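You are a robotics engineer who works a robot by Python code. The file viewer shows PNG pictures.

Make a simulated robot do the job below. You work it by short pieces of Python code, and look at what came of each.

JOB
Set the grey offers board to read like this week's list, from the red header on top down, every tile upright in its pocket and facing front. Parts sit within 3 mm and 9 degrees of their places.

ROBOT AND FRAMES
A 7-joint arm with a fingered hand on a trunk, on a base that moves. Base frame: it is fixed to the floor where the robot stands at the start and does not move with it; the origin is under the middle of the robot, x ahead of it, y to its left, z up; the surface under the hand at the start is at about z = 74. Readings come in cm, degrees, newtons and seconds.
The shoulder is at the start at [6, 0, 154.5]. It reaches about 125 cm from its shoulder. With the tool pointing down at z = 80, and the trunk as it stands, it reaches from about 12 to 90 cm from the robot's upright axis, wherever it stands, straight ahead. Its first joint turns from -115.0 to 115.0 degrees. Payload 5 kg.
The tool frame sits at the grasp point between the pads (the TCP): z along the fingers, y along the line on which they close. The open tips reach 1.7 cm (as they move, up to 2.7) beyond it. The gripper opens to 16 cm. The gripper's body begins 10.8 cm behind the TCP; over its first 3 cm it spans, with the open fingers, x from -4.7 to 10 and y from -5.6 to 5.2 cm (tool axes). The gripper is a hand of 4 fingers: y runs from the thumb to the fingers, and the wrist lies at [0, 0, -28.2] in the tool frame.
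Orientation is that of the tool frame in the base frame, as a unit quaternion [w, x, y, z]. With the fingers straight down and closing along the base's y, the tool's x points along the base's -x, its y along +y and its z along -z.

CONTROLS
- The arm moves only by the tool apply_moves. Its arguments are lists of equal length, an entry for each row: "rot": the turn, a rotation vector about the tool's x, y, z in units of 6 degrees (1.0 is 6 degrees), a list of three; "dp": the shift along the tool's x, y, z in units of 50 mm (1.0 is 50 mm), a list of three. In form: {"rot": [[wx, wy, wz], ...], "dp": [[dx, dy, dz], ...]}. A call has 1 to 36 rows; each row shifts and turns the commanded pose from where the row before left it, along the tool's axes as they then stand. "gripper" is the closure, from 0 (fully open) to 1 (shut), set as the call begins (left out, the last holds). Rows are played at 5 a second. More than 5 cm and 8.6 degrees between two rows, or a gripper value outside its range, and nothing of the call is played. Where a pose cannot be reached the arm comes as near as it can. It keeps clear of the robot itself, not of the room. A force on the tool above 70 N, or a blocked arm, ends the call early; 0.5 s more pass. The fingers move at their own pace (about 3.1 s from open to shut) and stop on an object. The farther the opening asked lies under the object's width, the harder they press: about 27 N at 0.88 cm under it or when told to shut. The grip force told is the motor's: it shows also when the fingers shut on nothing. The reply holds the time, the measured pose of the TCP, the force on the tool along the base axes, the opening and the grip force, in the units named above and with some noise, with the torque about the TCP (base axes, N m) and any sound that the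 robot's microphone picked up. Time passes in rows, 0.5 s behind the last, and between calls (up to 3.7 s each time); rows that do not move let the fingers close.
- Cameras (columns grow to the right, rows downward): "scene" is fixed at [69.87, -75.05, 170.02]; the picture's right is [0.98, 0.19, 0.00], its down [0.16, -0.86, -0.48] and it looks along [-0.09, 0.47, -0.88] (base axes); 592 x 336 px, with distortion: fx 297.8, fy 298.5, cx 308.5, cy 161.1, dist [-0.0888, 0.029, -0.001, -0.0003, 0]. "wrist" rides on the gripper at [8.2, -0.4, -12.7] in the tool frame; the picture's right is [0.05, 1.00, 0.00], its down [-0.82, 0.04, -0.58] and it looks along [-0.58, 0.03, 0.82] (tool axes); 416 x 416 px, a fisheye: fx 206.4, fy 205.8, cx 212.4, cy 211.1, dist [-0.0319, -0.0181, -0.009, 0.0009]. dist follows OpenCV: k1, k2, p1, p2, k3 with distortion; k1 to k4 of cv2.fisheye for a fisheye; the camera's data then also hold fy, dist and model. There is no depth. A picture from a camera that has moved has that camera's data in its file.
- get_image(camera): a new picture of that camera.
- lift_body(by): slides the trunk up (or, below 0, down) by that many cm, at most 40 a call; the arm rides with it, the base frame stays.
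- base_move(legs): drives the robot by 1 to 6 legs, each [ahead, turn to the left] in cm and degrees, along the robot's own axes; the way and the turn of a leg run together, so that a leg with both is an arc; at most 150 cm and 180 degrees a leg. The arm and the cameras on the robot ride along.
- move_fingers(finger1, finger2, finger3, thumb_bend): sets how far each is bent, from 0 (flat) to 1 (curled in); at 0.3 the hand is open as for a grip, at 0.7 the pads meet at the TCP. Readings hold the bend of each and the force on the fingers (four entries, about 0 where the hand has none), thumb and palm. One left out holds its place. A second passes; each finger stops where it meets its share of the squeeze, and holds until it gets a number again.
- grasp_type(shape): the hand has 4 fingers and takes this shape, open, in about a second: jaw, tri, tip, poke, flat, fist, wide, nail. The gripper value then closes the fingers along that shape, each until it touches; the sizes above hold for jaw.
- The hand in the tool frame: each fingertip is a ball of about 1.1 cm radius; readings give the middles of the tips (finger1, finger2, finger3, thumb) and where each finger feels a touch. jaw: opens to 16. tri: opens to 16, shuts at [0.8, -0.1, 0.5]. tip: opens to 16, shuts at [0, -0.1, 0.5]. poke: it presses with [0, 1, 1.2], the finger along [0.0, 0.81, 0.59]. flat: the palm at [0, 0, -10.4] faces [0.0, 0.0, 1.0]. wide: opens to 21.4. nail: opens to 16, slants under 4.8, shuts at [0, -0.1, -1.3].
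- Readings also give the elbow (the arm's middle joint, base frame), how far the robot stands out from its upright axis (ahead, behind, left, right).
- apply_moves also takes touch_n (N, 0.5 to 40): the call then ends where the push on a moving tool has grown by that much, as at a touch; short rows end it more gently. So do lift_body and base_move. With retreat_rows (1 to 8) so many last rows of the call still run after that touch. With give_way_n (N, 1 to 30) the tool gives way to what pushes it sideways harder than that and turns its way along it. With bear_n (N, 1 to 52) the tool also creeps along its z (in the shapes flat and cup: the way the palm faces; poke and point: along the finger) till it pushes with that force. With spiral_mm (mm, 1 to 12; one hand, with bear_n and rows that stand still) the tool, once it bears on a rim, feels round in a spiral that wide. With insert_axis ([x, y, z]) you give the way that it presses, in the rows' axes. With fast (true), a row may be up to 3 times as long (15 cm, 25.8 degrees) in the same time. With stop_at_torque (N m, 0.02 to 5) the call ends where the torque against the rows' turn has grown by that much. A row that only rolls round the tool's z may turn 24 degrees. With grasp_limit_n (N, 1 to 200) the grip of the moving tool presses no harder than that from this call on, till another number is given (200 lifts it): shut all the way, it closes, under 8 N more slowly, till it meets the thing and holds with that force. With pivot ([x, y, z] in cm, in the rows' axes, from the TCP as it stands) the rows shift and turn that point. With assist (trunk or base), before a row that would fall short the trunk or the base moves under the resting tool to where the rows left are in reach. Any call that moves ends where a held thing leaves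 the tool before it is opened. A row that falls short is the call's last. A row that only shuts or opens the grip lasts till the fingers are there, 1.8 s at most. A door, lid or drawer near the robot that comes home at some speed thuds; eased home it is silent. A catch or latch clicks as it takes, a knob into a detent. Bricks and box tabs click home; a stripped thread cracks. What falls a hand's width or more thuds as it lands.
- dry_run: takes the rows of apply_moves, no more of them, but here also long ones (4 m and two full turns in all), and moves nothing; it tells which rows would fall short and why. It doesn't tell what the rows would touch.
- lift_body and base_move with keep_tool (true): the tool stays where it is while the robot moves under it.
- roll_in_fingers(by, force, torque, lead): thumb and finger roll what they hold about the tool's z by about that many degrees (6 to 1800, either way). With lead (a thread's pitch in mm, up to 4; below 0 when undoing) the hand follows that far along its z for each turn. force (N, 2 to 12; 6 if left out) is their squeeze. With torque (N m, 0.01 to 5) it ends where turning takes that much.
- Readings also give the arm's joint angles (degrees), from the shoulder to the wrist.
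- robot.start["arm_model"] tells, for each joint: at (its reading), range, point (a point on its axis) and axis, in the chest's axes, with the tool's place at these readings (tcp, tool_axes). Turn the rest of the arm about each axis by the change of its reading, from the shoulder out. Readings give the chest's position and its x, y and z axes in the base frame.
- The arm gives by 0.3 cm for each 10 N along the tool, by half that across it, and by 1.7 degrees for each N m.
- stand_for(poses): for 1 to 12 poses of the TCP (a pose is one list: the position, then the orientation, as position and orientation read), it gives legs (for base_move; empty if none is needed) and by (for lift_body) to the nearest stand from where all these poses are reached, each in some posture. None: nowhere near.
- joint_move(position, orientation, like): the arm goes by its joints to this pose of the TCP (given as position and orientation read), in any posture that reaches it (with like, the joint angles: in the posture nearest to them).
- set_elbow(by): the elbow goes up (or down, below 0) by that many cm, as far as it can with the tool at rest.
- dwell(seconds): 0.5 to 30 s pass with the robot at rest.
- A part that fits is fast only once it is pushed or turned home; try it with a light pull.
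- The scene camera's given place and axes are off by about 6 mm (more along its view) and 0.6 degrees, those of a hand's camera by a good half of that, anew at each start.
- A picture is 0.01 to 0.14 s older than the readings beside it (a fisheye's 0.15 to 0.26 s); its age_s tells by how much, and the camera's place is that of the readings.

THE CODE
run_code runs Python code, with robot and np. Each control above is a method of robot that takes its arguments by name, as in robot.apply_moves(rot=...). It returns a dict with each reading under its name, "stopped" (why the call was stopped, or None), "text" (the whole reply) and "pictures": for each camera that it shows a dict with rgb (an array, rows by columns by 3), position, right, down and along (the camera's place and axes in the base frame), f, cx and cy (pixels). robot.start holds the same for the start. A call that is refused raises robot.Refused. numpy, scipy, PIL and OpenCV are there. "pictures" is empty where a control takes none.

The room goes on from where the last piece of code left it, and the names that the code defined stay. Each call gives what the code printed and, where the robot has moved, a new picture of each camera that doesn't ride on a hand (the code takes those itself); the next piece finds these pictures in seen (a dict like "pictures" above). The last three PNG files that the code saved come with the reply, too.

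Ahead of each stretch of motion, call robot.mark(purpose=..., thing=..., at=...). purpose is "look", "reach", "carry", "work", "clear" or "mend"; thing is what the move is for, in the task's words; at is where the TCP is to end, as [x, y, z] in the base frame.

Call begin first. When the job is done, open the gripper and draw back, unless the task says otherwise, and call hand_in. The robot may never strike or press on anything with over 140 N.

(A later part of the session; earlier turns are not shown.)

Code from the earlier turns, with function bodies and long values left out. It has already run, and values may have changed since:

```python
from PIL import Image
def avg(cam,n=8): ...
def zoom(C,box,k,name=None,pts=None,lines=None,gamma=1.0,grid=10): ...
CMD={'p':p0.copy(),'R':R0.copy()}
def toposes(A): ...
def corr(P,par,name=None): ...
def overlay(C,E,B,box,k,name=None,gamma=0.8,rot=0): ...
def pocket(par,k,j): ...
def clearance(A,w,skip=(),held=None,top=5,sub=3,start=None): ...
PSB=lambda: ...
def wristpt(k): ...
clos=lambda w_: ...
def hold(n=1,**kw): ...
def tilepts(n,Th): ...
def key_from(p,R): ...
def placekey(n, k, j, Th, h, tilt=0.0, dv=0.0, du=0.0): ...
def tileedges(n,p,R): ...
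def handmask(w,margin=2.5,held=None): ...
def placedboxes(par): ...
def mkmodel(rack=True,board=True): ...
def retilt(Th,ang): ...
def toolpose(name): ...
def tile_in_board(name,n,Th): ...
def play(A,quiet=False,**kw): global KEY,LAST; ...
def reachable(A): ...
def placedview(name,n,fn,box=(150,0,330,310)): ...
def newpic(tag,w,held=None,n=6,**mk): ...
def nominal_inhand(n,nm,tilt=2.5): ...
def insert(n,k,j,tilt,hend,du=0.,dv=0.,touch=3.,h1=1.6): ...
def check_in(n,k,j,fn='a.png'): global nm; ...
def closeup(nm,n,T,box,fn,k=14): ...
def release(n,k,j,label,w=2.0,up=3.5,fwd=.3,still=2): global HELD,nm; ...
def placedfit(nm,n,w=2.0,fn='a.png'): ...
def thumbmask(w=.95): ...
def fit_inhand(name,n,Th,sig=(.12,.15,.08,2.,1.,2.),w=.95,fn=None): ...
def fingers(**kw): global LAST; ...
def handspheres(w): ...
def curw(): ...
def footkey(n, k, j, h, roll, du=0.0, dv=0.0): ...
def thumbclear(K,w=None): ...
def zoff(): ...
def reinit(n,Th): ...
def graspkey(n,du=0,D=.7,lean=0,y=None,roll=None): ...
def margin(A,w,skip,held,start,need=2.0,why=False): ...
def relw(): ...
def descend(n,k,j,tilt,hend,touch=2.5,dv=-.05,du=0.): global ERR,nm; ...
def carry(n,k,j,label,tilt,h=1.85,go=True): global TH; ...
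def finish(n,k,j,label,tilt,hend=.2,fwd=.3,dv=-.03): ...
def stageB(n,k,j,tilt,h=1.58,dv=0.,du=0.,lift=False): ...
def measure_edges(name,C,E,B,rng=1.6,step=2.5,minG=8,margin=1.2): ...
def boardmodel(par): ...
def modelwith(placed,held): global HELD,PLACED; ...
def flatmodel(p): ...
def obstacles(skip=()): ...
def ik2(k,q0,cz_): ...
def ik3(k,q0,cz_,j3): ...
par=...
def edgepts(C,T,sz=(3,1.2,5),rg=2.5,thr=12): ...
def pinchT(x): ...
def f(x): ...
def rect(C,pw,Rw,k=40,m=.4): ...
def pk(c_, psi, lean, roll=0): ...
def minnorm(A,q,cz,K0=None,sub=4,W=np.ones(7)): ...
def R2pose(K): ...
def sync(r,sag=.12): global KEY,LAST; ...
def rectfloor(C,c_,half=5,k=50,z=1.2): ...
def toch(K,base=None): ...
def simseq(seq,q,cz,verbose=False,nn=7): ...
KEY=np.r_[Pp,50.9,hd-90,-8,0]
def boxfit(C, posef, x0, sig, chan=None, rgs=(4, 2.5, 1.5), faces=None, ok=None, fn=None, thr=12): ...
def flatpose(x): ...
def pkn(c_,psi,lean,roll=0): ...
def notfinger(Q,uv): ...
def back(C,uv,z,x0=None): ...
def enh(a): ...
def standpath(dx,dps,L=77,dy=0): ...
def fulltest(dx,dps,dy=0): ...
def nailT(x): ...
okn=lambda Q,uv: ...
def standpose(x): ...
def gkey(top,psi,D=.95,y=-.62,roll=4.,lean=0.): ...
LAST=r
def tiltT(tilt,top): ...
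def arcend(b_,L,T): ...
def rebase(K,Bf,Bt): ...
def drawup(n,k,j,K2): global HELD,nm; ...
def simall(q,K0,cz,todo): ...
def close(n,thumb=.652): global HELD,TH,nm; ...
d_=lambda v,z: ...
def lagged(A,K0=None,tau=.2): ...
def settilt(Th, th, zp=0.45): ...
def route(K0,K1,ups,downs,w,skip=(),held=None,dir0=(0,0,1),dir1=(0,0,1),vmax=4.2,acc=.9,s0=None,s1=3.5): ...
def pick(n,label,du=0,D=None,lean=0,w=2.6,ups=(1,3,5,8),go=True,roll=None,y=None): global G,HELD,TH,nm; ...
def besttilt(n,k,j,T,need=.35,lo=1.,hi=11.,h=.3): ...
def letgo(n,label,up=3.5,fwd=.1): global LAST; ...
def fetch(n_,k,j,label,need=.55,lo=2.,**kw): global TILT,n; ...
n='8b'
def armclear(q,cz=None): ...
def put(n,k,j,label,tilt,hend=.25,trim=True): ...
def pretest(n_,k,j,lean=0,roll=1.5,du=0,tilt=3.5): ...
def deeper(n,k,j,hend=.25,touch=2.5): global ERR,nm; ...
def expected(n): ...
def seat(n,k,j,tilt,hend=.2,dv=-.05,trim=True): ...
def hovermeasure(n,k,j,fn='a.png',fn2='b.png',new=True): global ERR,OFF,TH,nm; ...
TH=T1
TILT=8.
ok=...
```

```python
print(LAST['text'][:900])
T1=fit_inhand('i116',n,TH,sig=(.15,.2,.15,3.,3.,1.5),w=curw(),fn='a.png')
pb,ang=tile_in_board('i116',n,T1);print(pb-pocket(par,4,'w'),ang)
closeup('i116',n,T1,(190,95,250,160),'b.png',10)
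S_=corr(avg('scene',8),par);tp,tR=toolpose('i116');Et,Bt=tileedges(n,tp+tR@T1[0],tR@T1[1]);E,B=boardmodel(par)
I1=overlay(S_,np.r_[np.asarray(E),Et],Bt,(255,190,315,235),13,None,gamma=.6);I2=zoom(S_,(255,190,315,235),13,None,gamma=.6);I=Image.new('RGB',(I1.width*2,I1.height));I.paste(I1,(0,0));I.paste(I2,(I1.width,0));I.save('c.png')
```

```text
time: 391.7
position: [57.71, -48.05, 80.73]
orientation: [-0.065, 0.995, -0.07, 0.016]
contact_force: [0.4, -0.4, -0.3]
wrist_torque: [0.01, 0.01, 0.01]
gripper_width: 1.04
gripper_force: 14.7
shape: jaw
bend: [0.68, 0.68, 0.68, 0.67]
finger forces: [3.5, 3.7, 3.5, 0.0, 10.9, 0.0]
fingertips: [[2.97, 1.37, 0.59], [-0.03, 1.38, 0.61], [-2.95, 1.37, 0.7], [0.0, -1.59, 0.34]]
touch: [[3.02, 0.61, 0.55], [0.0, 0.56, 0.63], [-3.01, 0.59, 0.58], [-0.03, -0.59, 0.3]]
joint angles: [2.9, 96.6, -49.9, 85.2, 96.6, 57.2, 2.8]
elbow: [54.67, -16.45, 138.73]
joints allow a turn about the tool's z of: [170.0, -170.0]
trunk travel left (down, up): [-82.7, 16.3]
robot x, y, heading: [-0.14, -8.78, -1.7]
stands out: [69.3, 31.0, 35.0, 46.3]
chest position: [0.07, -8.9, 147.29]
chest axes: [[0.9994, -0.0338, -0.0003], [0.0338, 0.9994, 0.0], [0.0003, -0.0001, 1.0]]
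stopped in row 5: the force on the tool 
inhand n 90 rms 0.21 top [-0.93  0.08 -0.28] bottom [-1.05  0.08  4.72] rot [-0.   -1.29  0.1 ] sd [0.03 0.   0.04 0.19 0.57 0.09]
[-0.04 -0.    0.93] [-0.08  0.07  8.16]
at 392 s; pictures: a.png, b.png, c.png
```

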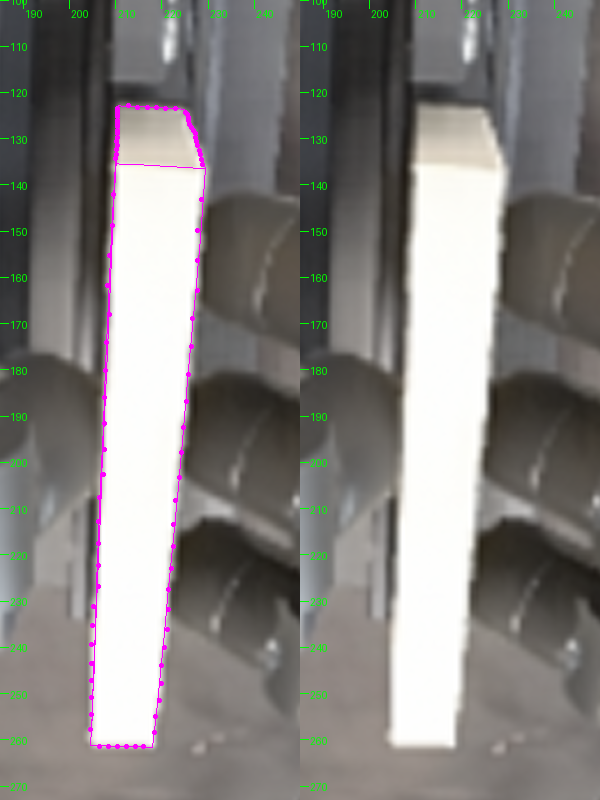

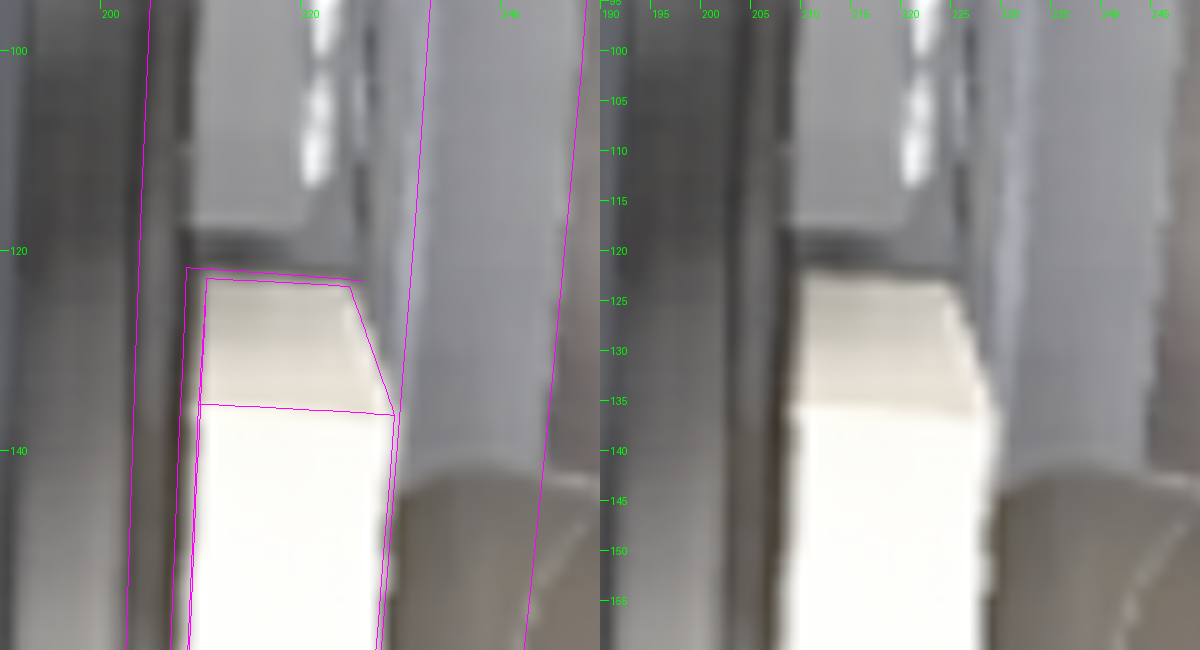

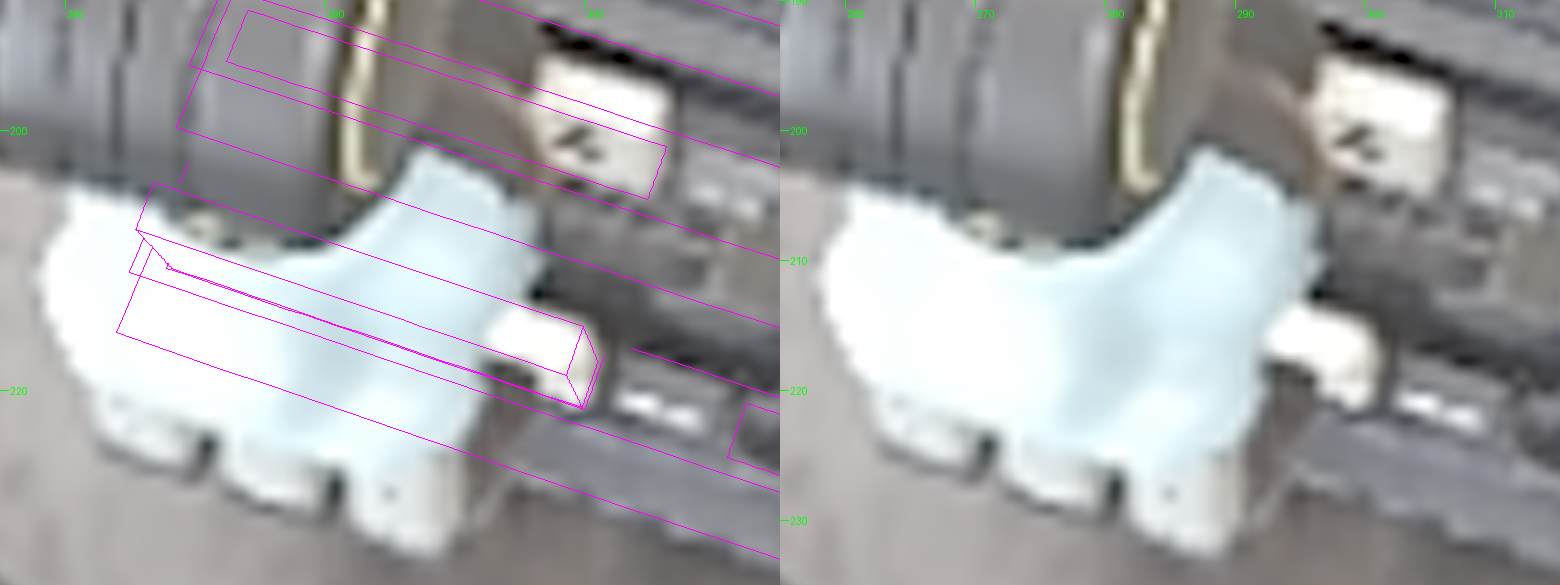

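```python
ERR[2]=.95
ok=deeper(n,4,'w',hend=.28,touch=3.);print(ok)
if ok:
    ok,K2=letgo(n,'FEIJÃO');print(ok)
    if ok or max(LAST['finger forces'][:5])<.5: drawup(n,4,'w',K2)
```

```text
t 392.9   p [57.82, -48.07, 80.14] err [-0.02 -0.26 -0.04] F [0.4, -0.5, -0.1] w 1.04 ff [3.1, 3.4, 3.4, 0.0, 10.2, 0.0]
   j [3.0, 96.9, -49.6, 84.6, 96.6, 56.9, 3.1] tips [[2.97, 1.37, 0.59], [-0.03, 1.38, 0.61], [-2.95, 1.37, 0.7], [0.0, -1.59, 0.34]] [[2.99, 0.48, 0.55], [-0.01, 0.47, 0.64], [-2.98, 0.57, 0.65], [0.02, -0.68, 0.34]]
i117 [0.06, 0.17, -0.03, -0.15, 0.29, 0.06]
>> foot - pocket [-0.02  0.03  0.49] [-0.16  0.06  8.07]
True
t 394.1   p [57.83, -48.09, 80.16] err [-0.01 -0.28 -0.02] F [-0.6, 0.4, -0.4] w 1.57 ff [0.0, 0.0, 0.0, 0.2, 0.2, 0.0]
   j [3.0, 96.9, -49.6, 84.6, 96.6, 56.9, 3.0] tips [[3.01, 1.84, 0.68], [0.0, 1.79, 0.68], [-2.98, 1.63, 0.55], [-0.02, -2.09, 0.39]] 
True
draw-up clearance [(0.16, 'thumb', 'PARROZ', 0.0), (1.1, 'thumb', 'board11', 0.0)]
t 395.4   p [58.0, -48.09, 83.62] err [ 0.18 -0.18 -0.06] F [0.7, 0.0, -0.5] w 1.74 ff [0.1, 0.0, 0.0, 0.0, 0.1, 0.0]
r118 [0.04, 0.02, 0.15, 0.25, 0.17, 0.12]
at 395 s; pictures: scene, a.png
```

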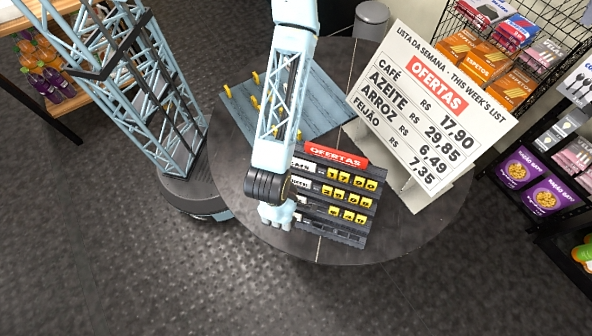

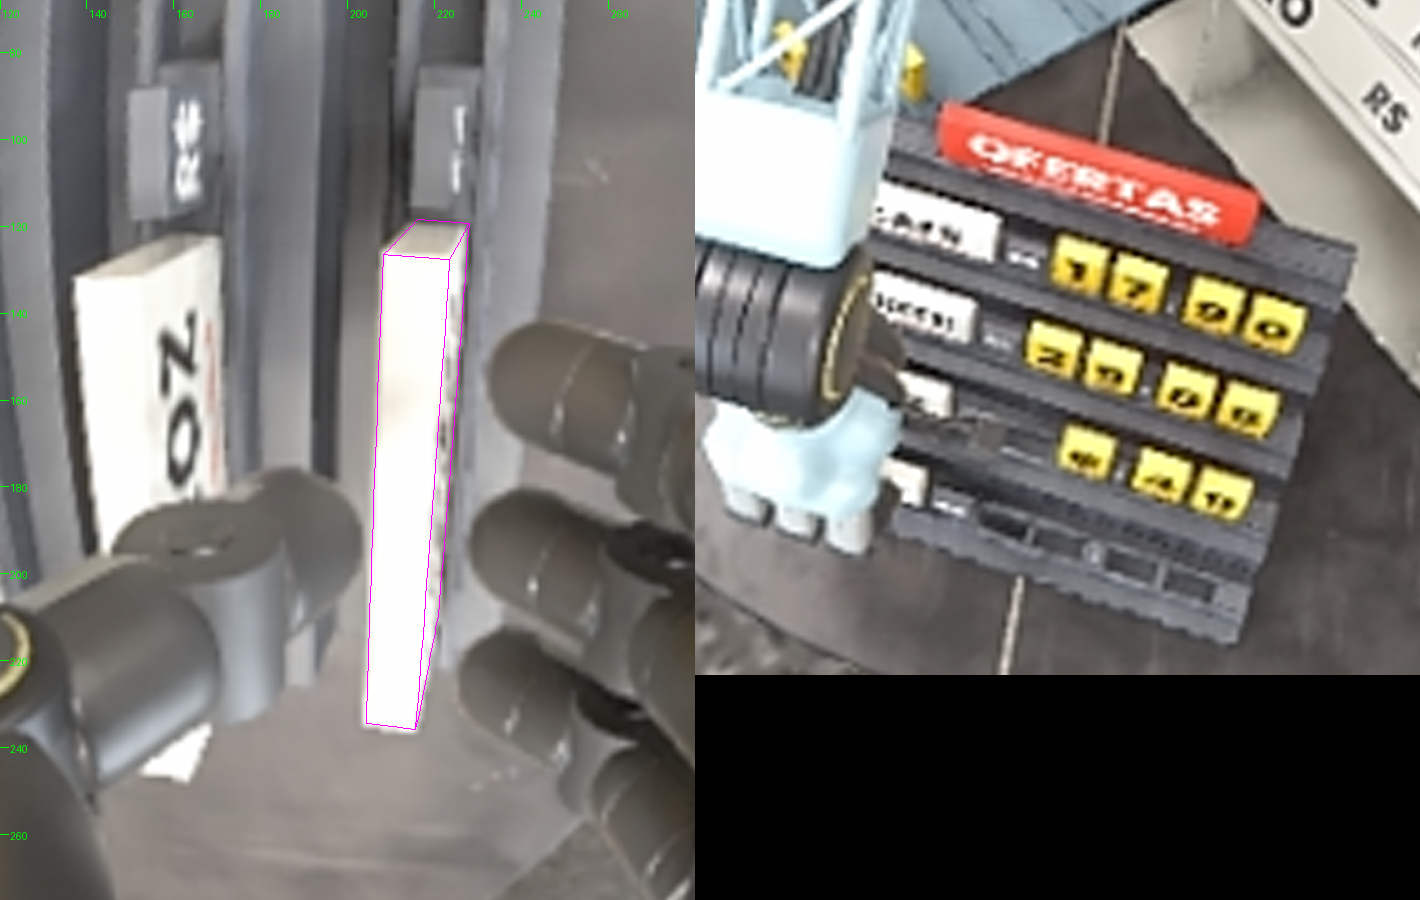

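```python
KEY[2]+=.15;CMD['p'],CMD['R']=toposes([KEY])[0]
OFFB=np.array([.02,.08,.12,0,0,-.3])
if pretest('7a',4,1,roll=2): fetch('7a',4,1,'7 of 7,35',roll=2.)
```

```text
7a 20 every row is in reach
  end j [ 12. 101. -50.  54.  82.  64.  27.] arm to list 19.7
route margin 0.1 rows 15 via [ 57.82 -47.91  84.83] [ 48.13 -39.34  90.43] [ 46.14 -17.3   86.55] list (18.97, 'thumb', 'list', 12.0)
at grasp [(2.93, 'f1', 'rack', 0.0), (2.93, 'f2', 'rack', 0.0), (2.93, 'f3', 'rack', 0.0), (3.22, 'thumb', 'rack', 0.0)]
t 399.0   p [46.17, -17.56, 79.35] err [ 0.03 -0.26 -0.2 ] F [0.0, 0.2, -0.5] w 2.52 ff [0.0, 0.0, 0.1, 0.0, 0.0, 0.0]
   j [-23.9, 88.9, -29.3, 117.3, 129.1, 40.3, 21.5] tips [[3.03, 2.29, 0.68], [-0.03, 2.35, 0.71], [-3.0, 2.31, 0.55], [0.04, -2.44, 0.41]] 
g119 [-0.2, 0.03, 0.0, -0.11, -0.07, 0.06]
grasp err uvz [0.05 0.17 0.05] [0.19 0.07 0.24] off [-0.27 -0.03  0.2 ]
t 400.3 None p [46.14, -17.56, 79.33] w 4.2 gf 3.1 ff [0.0, 3.1, 0.0, 0.1, 3.5, 0.1] bend [0.64, 0.73, 0.64, 0.65] 
   tips [[3.03, 2.29, 0.68], [-0.01, 0.6, 0.0], [-3.0, 2.31, 0.55], [-0.04, -2.5, 0.5]] [None, [0.04, -0.22, 0.08], None, [0.03, -1.46, 0.27]]
c120 [-0.18, 0.05, 0.02, -0.14, -0.07, 0.04]
inhand n 55 rms 0.2 top [-0.05 -0.77 -0.33] bottom [-0.14  0.17  4.58] rot [-10.78  -1.02   0.1 ] sd [0.03 0.01 0.05 0.22 0.27 0.42]
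tilt 2.0
route margin 0.24 rows 19 via [ 46.14 -17.3   88.55] [ 54.99 -28.71  98.41] [ 71.42 -49.9   88.15] list (18.6, 'thumb', 'list', 4.3)
t 404.6   p [71.43, -50.15, 81.45] err [ 0.01 -0.25 -0.2 ] F [-0.9, 0.0, -1.0] w 4.02 ff [0.0, 7.0, 0.0, 0.0, 7.0, 0.0]
   j [13.4, 97.7, -45.8, 56.6, 78.4, 61.4, 25.6] tips [[3.03, 2.29, 0.68], [0.0, 0.76, -0.01], [-3.0, 2.31, 0.55], [-0.05, -2.32, 0.34]] [None, [-0.07, -0.06, 0.05], None, [-0.02, -1.27, 0.21]]
h121 [-0.03, 0.11, 0.02, -0.05, 0.24, 0.12]
inhand n 55 rms 0.21 top [-0.02 -0.65 -0.41] bottom [-0.11  0.02  4.54] rot [-7.74 -0.94  0.63] sd [0.03 0.01 0.05 0.21 0.26 0.35]
>> bottom - pocket [0.05 0.45 1.89] yaw lean tilt [-0.64 -0.04  6.67]
   off [-0.02 -0.01  0.18  0.16  0.02 -0.43]
tilt now 4.0
at 405 s; pictures: scene, c.png, a.png, b.png
```

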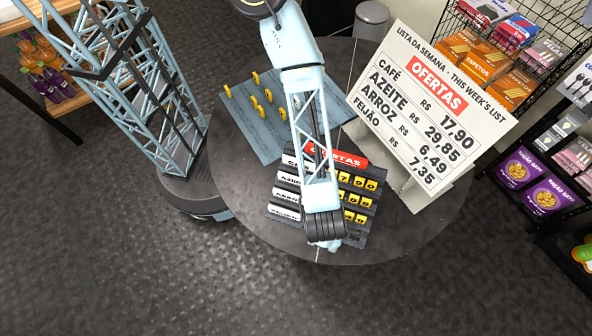

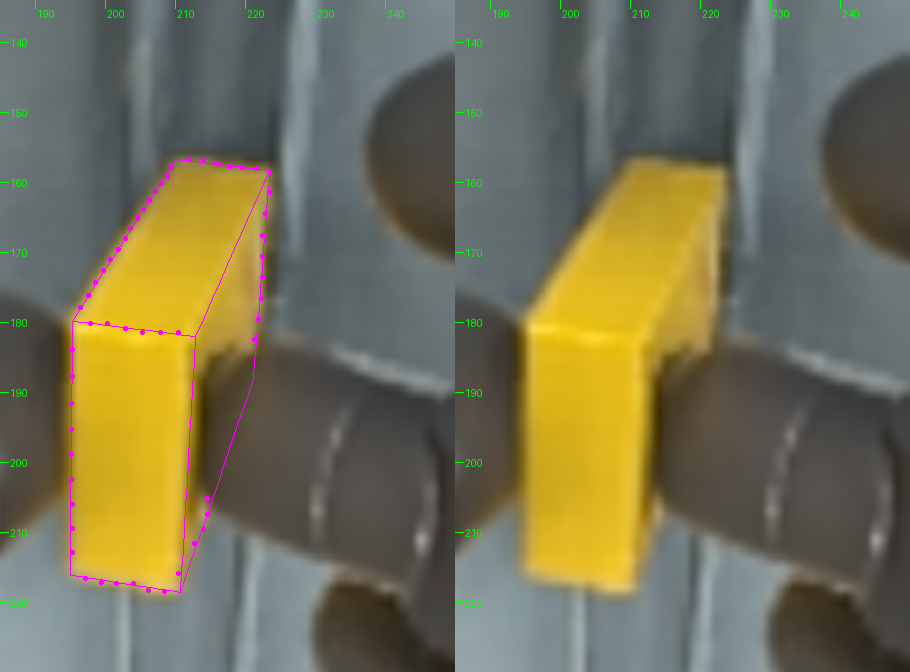

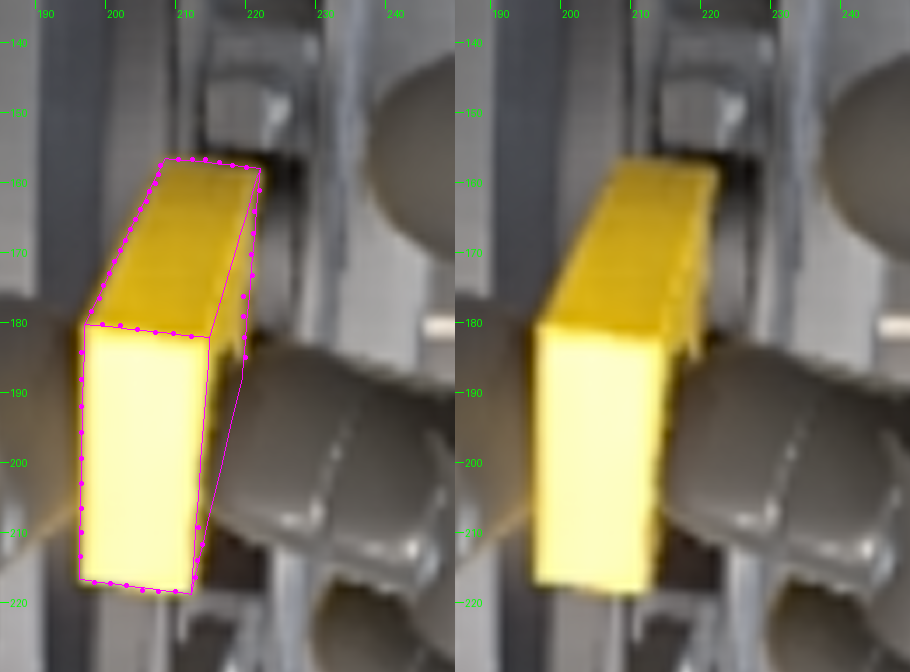

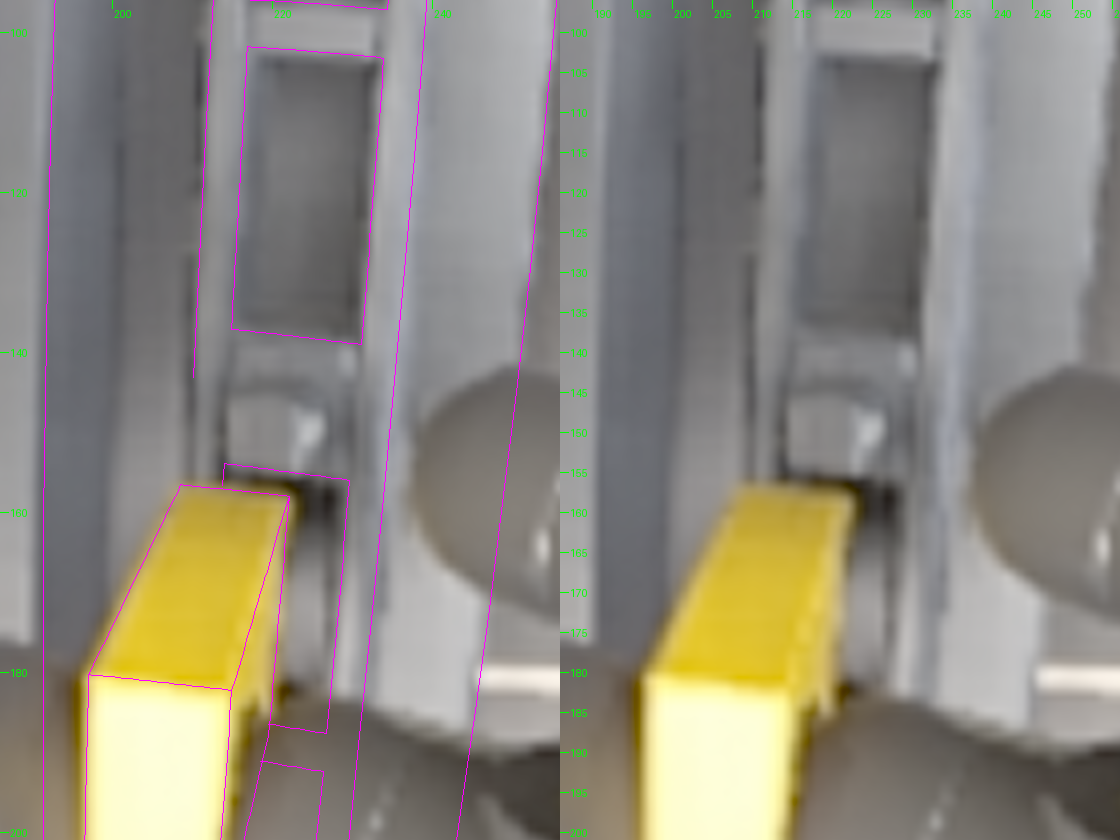

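```python
TILT=4.;print(thumbclear(placekey(n,4,1,TH,.27,TILT)))
r=stageB(n,4,1,TILT,h=1.56,dv=-.05,du=-.02)
```

```text
[(0.58, 'thumb', 'P6b', 0.0), (1.2, 'thumb', 'board10', 0.0), (1.21, 'thumb', 'board11', 0.0)]
stage B step [-0.1  -0.28 -0.36  0.64  0.01 -2.67]
t 405.9   p [71.41, -50.44, 81.09] err [ 0.09 -0.26 -0.2 ] F [0.2, 0.5, -0.5] w 4.02 ff [0.1, 7.0, 0.0, 0.0, 7.0, 0.1]
   j [11.9, 97.6, -46.3, 58.1, 78.4, 58.8, 24.9] tips [[3.03, 2.29, 0.68], [0.0, 0.76, -0.01], [-3.0, 2.31, 0.55], [-0.05, -2.32, 0.34]] [None, [-0.05, -0.02, 0.16], None, [-0.05, -1.27, 0.15]]
h122 [0.07, -0.01, -0.05, 0.29, 0.14, 0.09]
inhand n 55 rms 0.22 top [-0.03 -0.64 -0.4 ] bottom [-0.12  0.02  4.56] rot [-7.57 -0.92  0.73] sd [0.03 0.01 0.05 0.22 0.26 0.36]
>> bottom - pocket [-0.02 -0.06  1.58] yaw lean tilt [ 0.15 -0.33  3.95]
   off [-0.06 -0.    0.07 -0.05  0.36 -0.21]
at 406 s; pictures: scene, a.png, b.png
```

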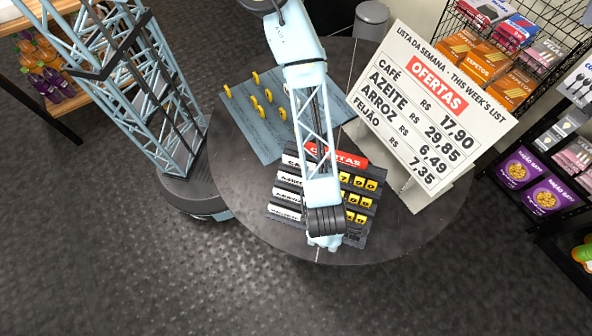

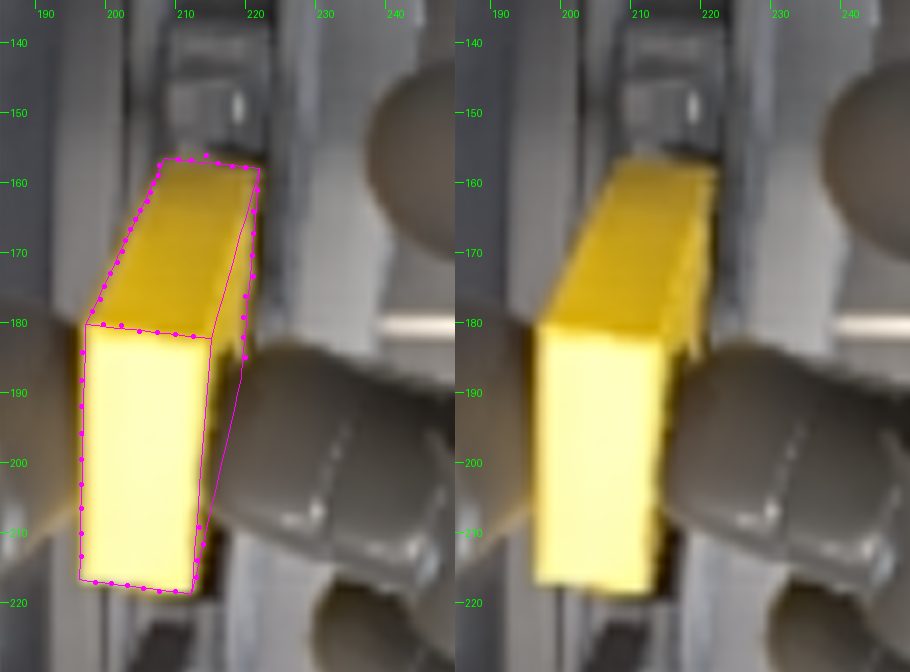

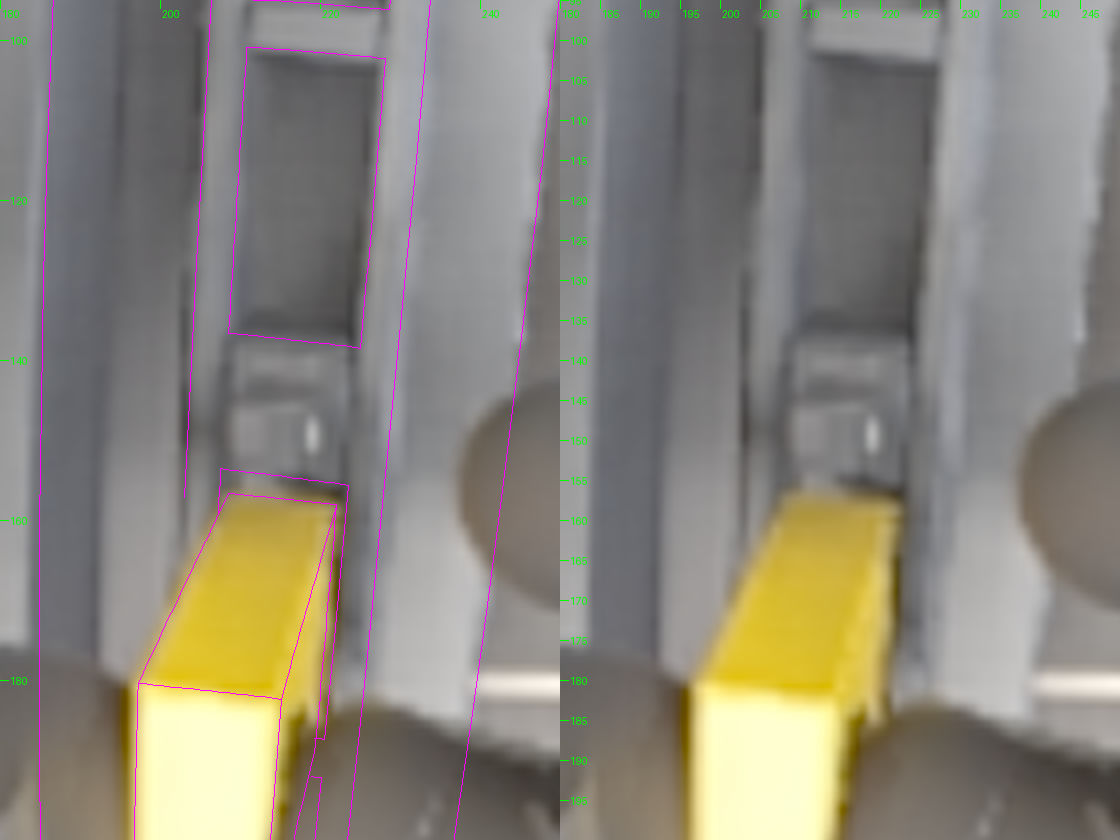

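```python
r,ok=descend(n,4,1,TILT,.27,dv=-.055,du=-.02,touch=3.);print(ok)
if ok:
    ok,K2=letgo(n,'7 of 7,35');print(ok)
    if ok: drawup(n,4,1,K2)
```

```text
first step [-0.03  0.01 -0.13 -0.11  0.34  0.05] end clearance [(0.59, 'thumb', 'P6b', 0.0), (1.21, 'thumb', 'board10', 0.0), (1.23, 'thumb', 'board11', 0.0)]
t 407.6   p [71.26, -50.23, 79.83] err [-0.04 -0.09 -0.18] F [-0.5, 0.5, -0.4] w 3.98 ff [0.1, 7.1, 0.0, 0.0, 7.1, 0.0]
   j [12.3, 99.1, -46.5, 56.7, 79.5, 58.6, 24.8] tips [[3.03, 2.29, 0.68], [0.04, 0.9, -0.01], [-3.0, 2.31, 0.55], [-0.05, -2.32, 0.34]] [None, [0.06, -0.05, 0.05], None, [-0.05, -1.25, 0.24]]
i123 [0.09, 0.07, 0.03, 0.08, 0.26, 0.23]
>> foot - pocket [-0.04  0.03  0.22] yaw lean tilt [0.13 0.35 4.41]
   top face shift px [ 0.32 -0.37]
True
t 408.9 None p [71.25, -50.24, 79.81] w 4.52 gf 0.1 ff [0.0, 0.1, 0.1, 0.1, 0.0, 0.0] bend [0.64, 0.64, 0.64, 0.62] 
   tips [[3.03, 2.29, 0.68], [0.01, 2.23, 0.49], [-3.0, 2.31, 0.55], [0.03, -2.92, 0.38]] 
True
draw-up clearance [(0.28, 'thumb', 'P6b', 0.0), (0.84, 'thumb', 'board11', 0.0)]
t 410.3   p [71.14, -50.37, 83.32] err [-0.14 -0.13 -0.19] F [0.2, -0.3, 0.9] w 4.52 ff [0.0, 0.0, 0.1, 0.1, 0.0, 0.0]
r124 [-0.04, 0.0, 0.07, -0.28, 0.05, 0.01]
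at 410 s; pictures: scene, b.png, a.png
```

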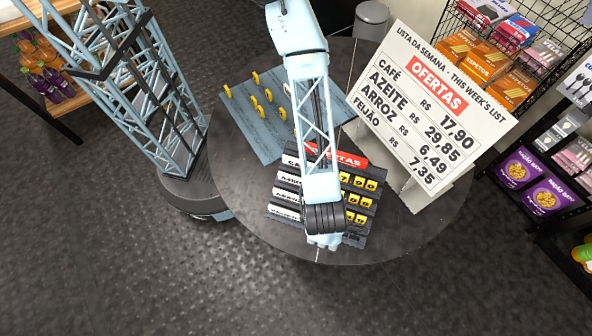

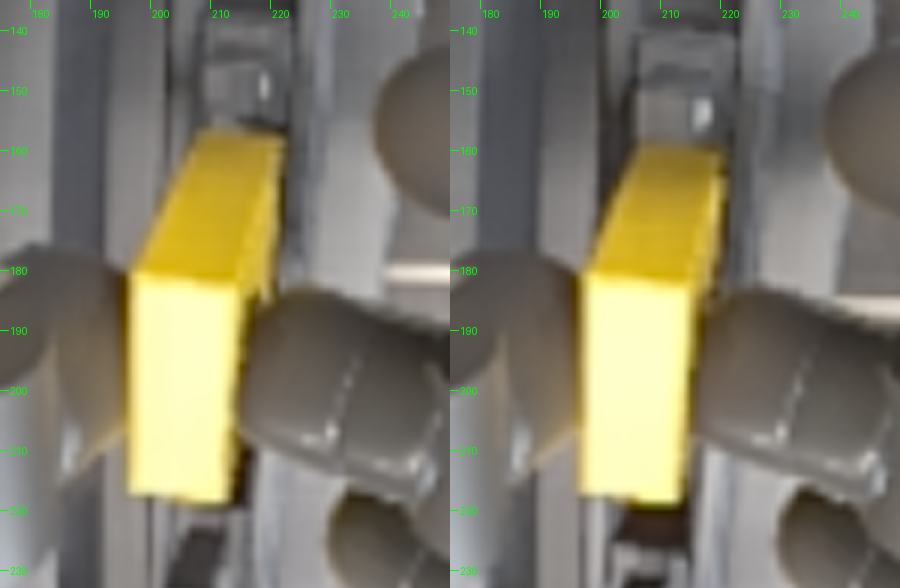

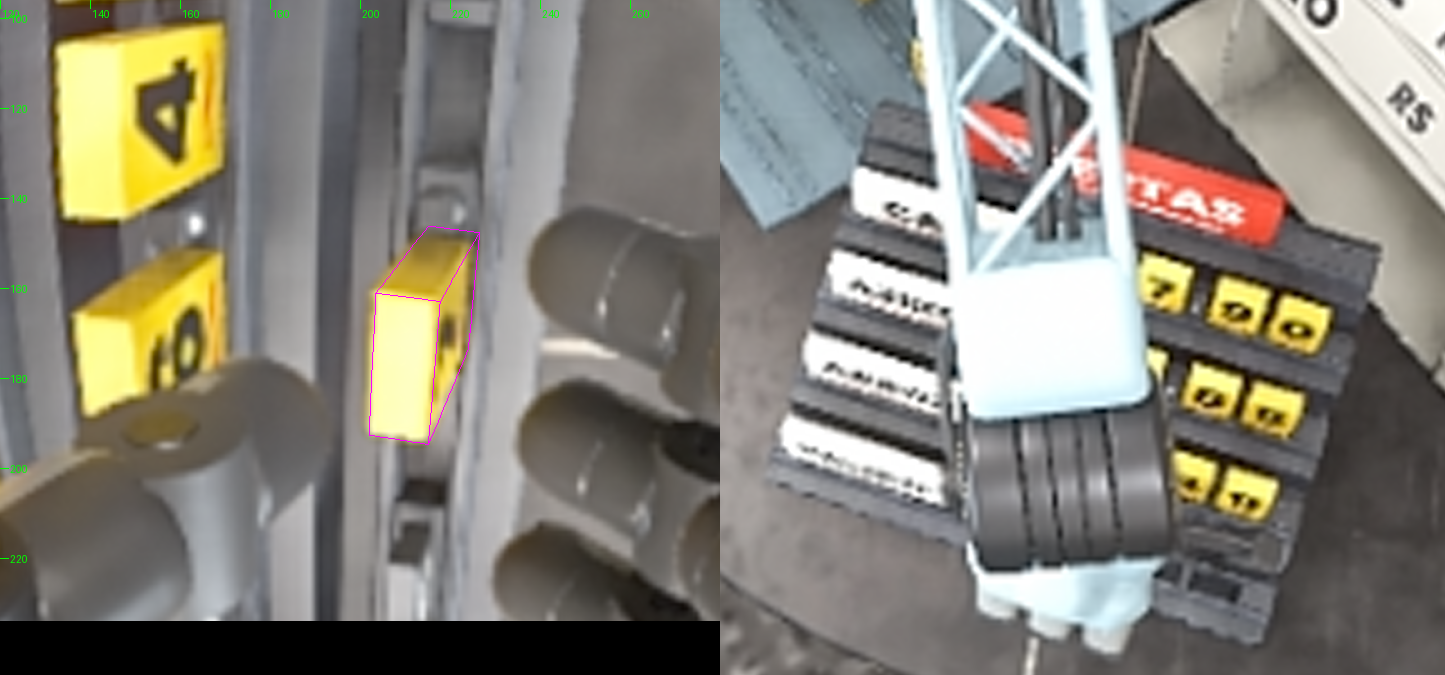

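```python
for lean in (-5,0,3,5,8):
  for roll in (0,2):
    G_=graspkey('3',0,.85,lean,y=-.2,roll=roll);print(lean,roll,[x[:3] for x in clearance([G_+[0,0,z,0,0,0] for z in (0,2,4,6,8)],2.6,start=G_,top=12) if x[2]!='3'][:4])
for lean in (0,3,5): print(lean,pretest('3',4,2,lean=lean,roll=2))
```

```text
-5 0 [(0.56, 'f1', 'board0'), (1.52, 'cam', 'PHDR'), (1.68, 'f1', 'board1'), (2.75, 'f1', 'rack')]
-5 2 [(0.52, 'f1', 'board0'), (1.2, 'cam', 'PHDR'), (1.6, 'f1', 'board1'), (2.67, 'f1', 'rack')]
0 0 [(0.97, 'f1', 'board0'), (2.05, 'f1', 'board1'), (2.24, 'cam', 'PHDR'), (3.01, 'f1', 'rack')]
0 2 [(0.94, 'f1', 'board0'), (1.96, 'cam', 'PHDR'), (1.98, 'f1', 'board1'), (2.93, 'f1', 'rack')]
3 0 [(1.23, 'f1', 'board0'), (2.29, 'f1', 'board1'), (2.8, 'cam', 'PHDR'), (2.86, 'f3', 'rack')]
3 2 [(1.2, 'f1', 'board0'), (2.22, 'f1', 'board1'), (2.54, 'cam', 'PHDR'), (2.77, 'f3', 'rack')]
5 0 [(1.41, 'f1', 'board0'), (2.46, 'f1', 'board1'), (2.75, 'f3', 'rack'), (3.02, 'f2', 'rack')]
5 2 [(1.38, 'f1', 'board0'), (2.39, 'f1', 'board1'), (2.67, 'f3', 'rack'), (2.93, 'f2', 'rack')]
8 0 [(1.67, 'f1', 'board0'), (2.6, 'f3', 'rack'), (2.72, 'f1', 'board1'), (3.02, 'f2', 'rack')]
8 2 [(1.63, 'f1', 'board0'), (2.51, 'f3', 'rack'), (2.65, 'f1', 'board1'), (2.93, 'f2', 'rack')]
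3 20 every row is in reach
  end j [ 17. 103. -48.  41.  74.  64.  37.] arm to list 12.6
0 True
3 20 every row is in reach
  end j [ 16. 101. -46.  46.  77.  61.  32.] arm to list 12.8
3 True
3 20 every row is in reach
  end j [ 15. 100. -46.  49.  80.  59.  29.] arm to list 13.0
5 True
at 410 s; pictures: scene
```

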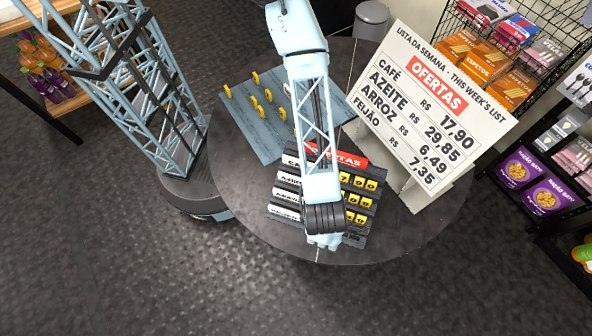

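```python
OFFB=np.array([0.,-.05,.1,0,0,-.3]);OFFR=np.array([-.2,0.,.15,0,0,-.1])
fetch('3',4,2,'3 of 7,35',roll=2.,lean=4)
```

```text
route margin 0.04 rows 17 via [ 71.28 -50.24  84.51] [ 60.38 -28.5   99.05] [ 54.51 -16.79  91.49] list (10.89, 'thumb', 'list', 13.7)
at grasp [(1.29, 'f1', 'board0', 0.0), (2.59, 'f1', 'board1', 0.0), (2.72, 'f3', 'rack', 0.0), (2.75, 'cam', 'PHDR', 0.0)]
t 414.1   p [54.56, -17.1, 79.2] err [ 0.05 -0.31 -0.29] F [-0.7, 0.6, -0.1] w 2.66 ff [0.0, 0.1, 0.1, 0.0, 0.0, 0.0]
   j [-25.7, 87.5, -31.1, 110.2, 123.7, 34.3, 31.3] tips [[3.05, 2.44, 0.65], [0.05, 2.5, 0.53], [-3.01, 2.42, 0.65], [0.04, -2.46, 0.42]] 
g125 [-0.08, -0.01, 0.03, -0.15, 0.02, -0.06]
grasp err uvz [ 0.11 -0.09 -0.09] [-0.08  0.07  0.04] off [-0.21  0.14  0.22]
t 415.4 None p [54.57, -17.1, 79.19] w 4.19 gf 4.0 ff [0.0, 3.4, 0.0, 0.1, 3.9, 0.0] bend [0.63, 0.73, 0.63, 0.65] 
   tips [[3.05, 2.44, 0.65], [0.05, 0.68, 0.0], [-3.01, 2.42, 0.65], [-0.01, -2.53, 0.56]] [None, [-0.02, -0.28, 0.21], None, [0.03, -1.42, 0.28]]
c126 [-0.1, -0.06, 0.11, -0.08, 0.04, -0.01]
inhand n 55 rms 0.22 top [-0.05 -0.76 -0.45] bottom [-0.48 -0.01  4.47] rot [-8.67 -5.02 -0.09] sd [0.03 0.01 0.05 0.22 0.26 0.44]
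tilt 4.5
route margin 0.03 rows 19 via [ 54.51 -16.79  91.49] [ 53.67 -34.09  97.78] [ 76.21 -50.88  88.02] list (11.04, 'thumb', 'list', 3.0)
t 419.7   p [76.21, -51.06, 81.3] err [-0.   -0.18 -0.22] F [-0.6, -0.1, -0.1] w 4.15 ff [0.0, 6.5, 0.0, 0.0, 6.5, 0.0]
   j [13.8, 100.8, -49.8, 49.2, 83.2, 60.9, 29.1] tips [[3.05, 2.44, 0.65], [-0.01, 0.66, -0.11], [-3.01, 2.42, 0.65], [0.06, -2.41, 0.46]] [None, [0.0, -0.16, 0.06], None, [0.03, -1.29, 0.16]]
h127 [-0.06, 0.18, 0.1, -0.15, -0.07, -0.13]
inhand n 51 rms 0.2 top [-0.05 -0.79 -0.45] bottom [-0.48  0.18  4.43] rot [-11.24  -4.91   0.95] sd [0.03 0.01 0.05 0.23 0.27 0.44]
>> bottom - pocket [-0.05 -0.32  1.81] yaw lean tilt [-1.38  0.17  1.49]
   off [ 0.09  0.13  0.15  0.15 -0.21 -0.1 ]
tilt now 2.0
at 420 s; pictures: scene, c.png, a.png, b.png
```

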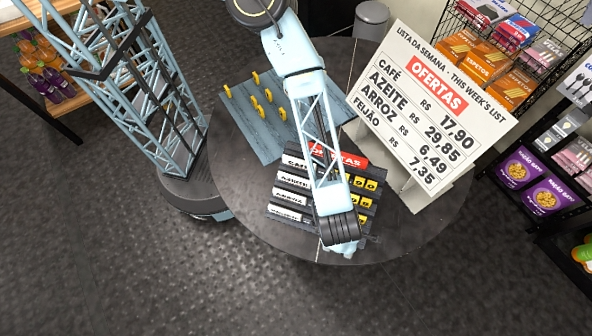

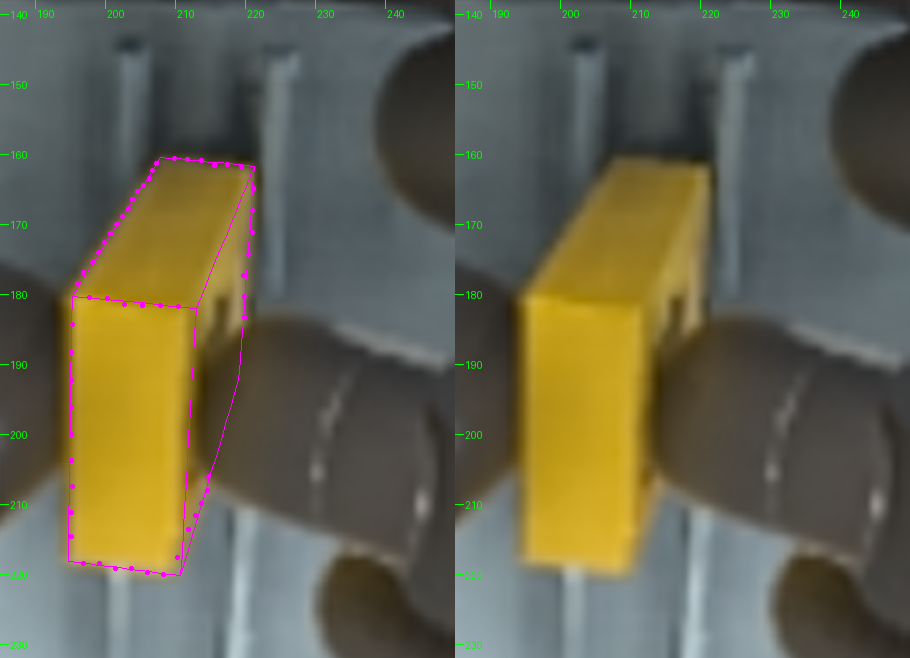

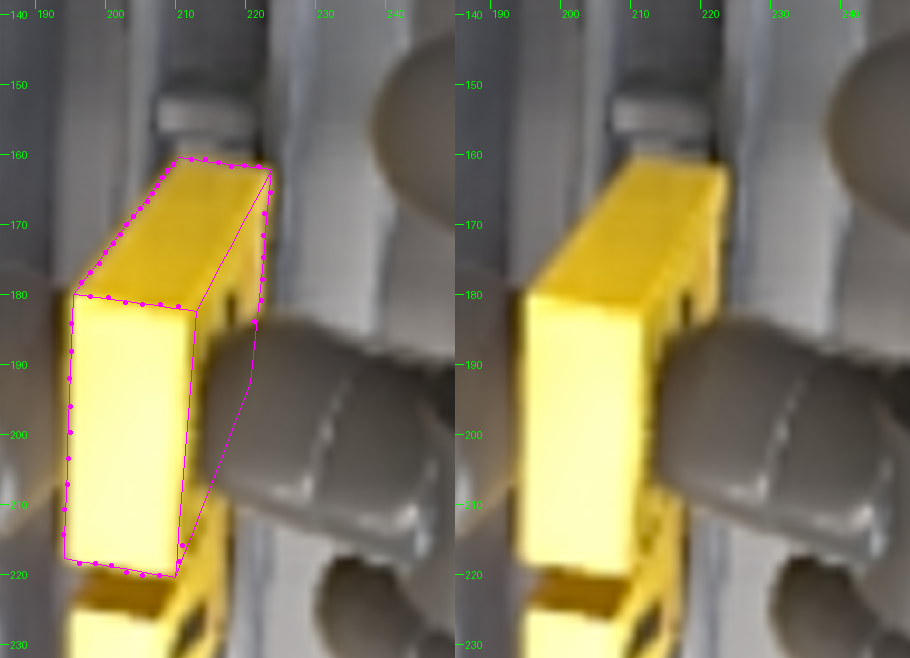

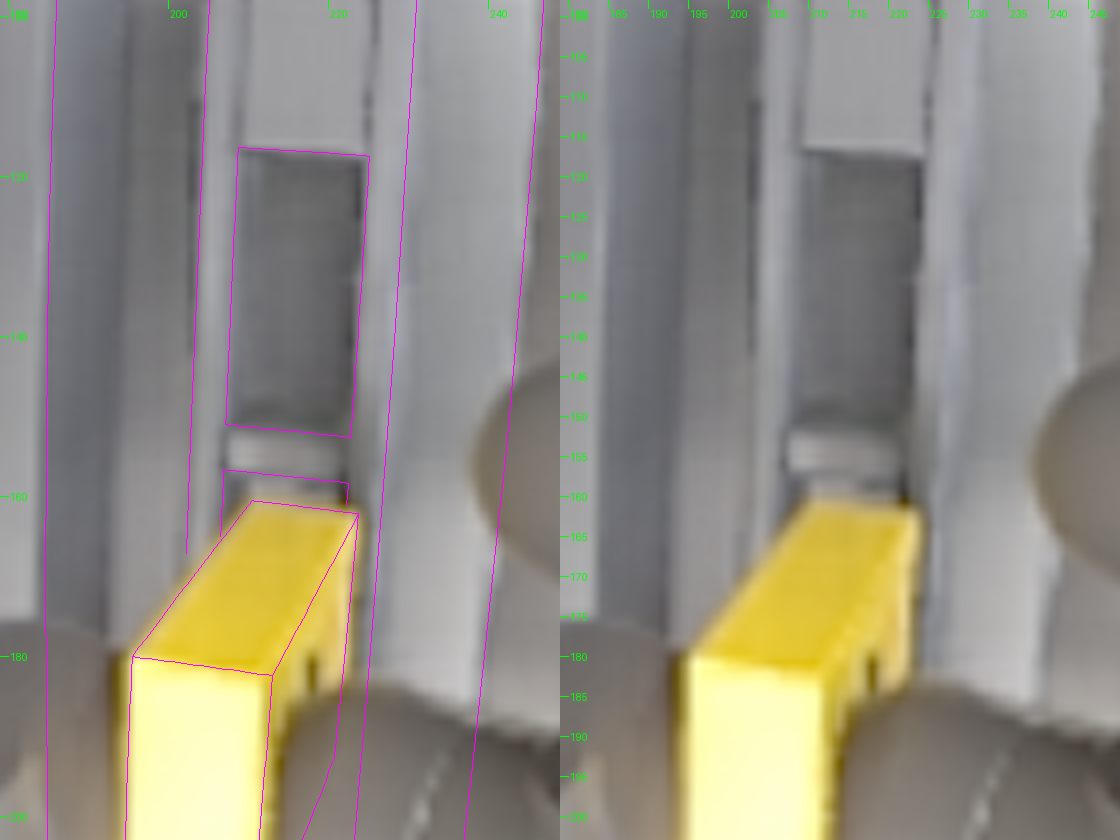

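```python
TILT=3.;print(thumbclear(placekey(n,4,2,TH,.27,TILT)))
r=stageB(n,4,2,TILT,h=1.55,dv=-.05,du=-.02)
```

```text
[(0.71, 'thumb', 'P4', 0.0), (1.16, 'thumb', 'board11', 0.0), (1.2, 'thumb', 'board10', 0.0)]
stage B step [ 0.08  0.15 -0.31  1.35 -0.13  1.52]
t 421.0   p [76.34, -50.96, 80.85] err [ 0.04 -0.22 -0.36] F [0.1, 0.4, 0.0] w 4.15 ff [0.1, 6.5, 0.0, 0.0, 6.5, 0.0]
   j [14.9, 101.4, -49.3, 47.2, 82.9, 62.0, 28.4] tips [[3.05, 2.44, 0.65], [-0.01, 0.66, -0.11], [-3.01, 2.42, 0.65], [0.06, -2.41, 0.46]] [None, [-0.02, -0.14, 0.05], None, [-0.01, -1.32, 0.2]]
h128 [-0.09, 0.11, 0.16, -0.4, 0.17, 0.2]
inhand n 54 rms 0.19 top [-0.04 -0.78 -0.48] bottom [-0.48  0.19  4.41] rot [-11.29  -5.07   0.54] sd [0.03 0.01 0.05 0.23 0.25 0.39]
>> bottom - pocket [ 0.07 -0.01  1.43] yaw lean tilt [0.47 0.42 3.2 ]
   off [ 0.03  0.1   0.27 -0.   -0.74 -0.36]
at 421 s; pictures: scene, a.png, b.png
```

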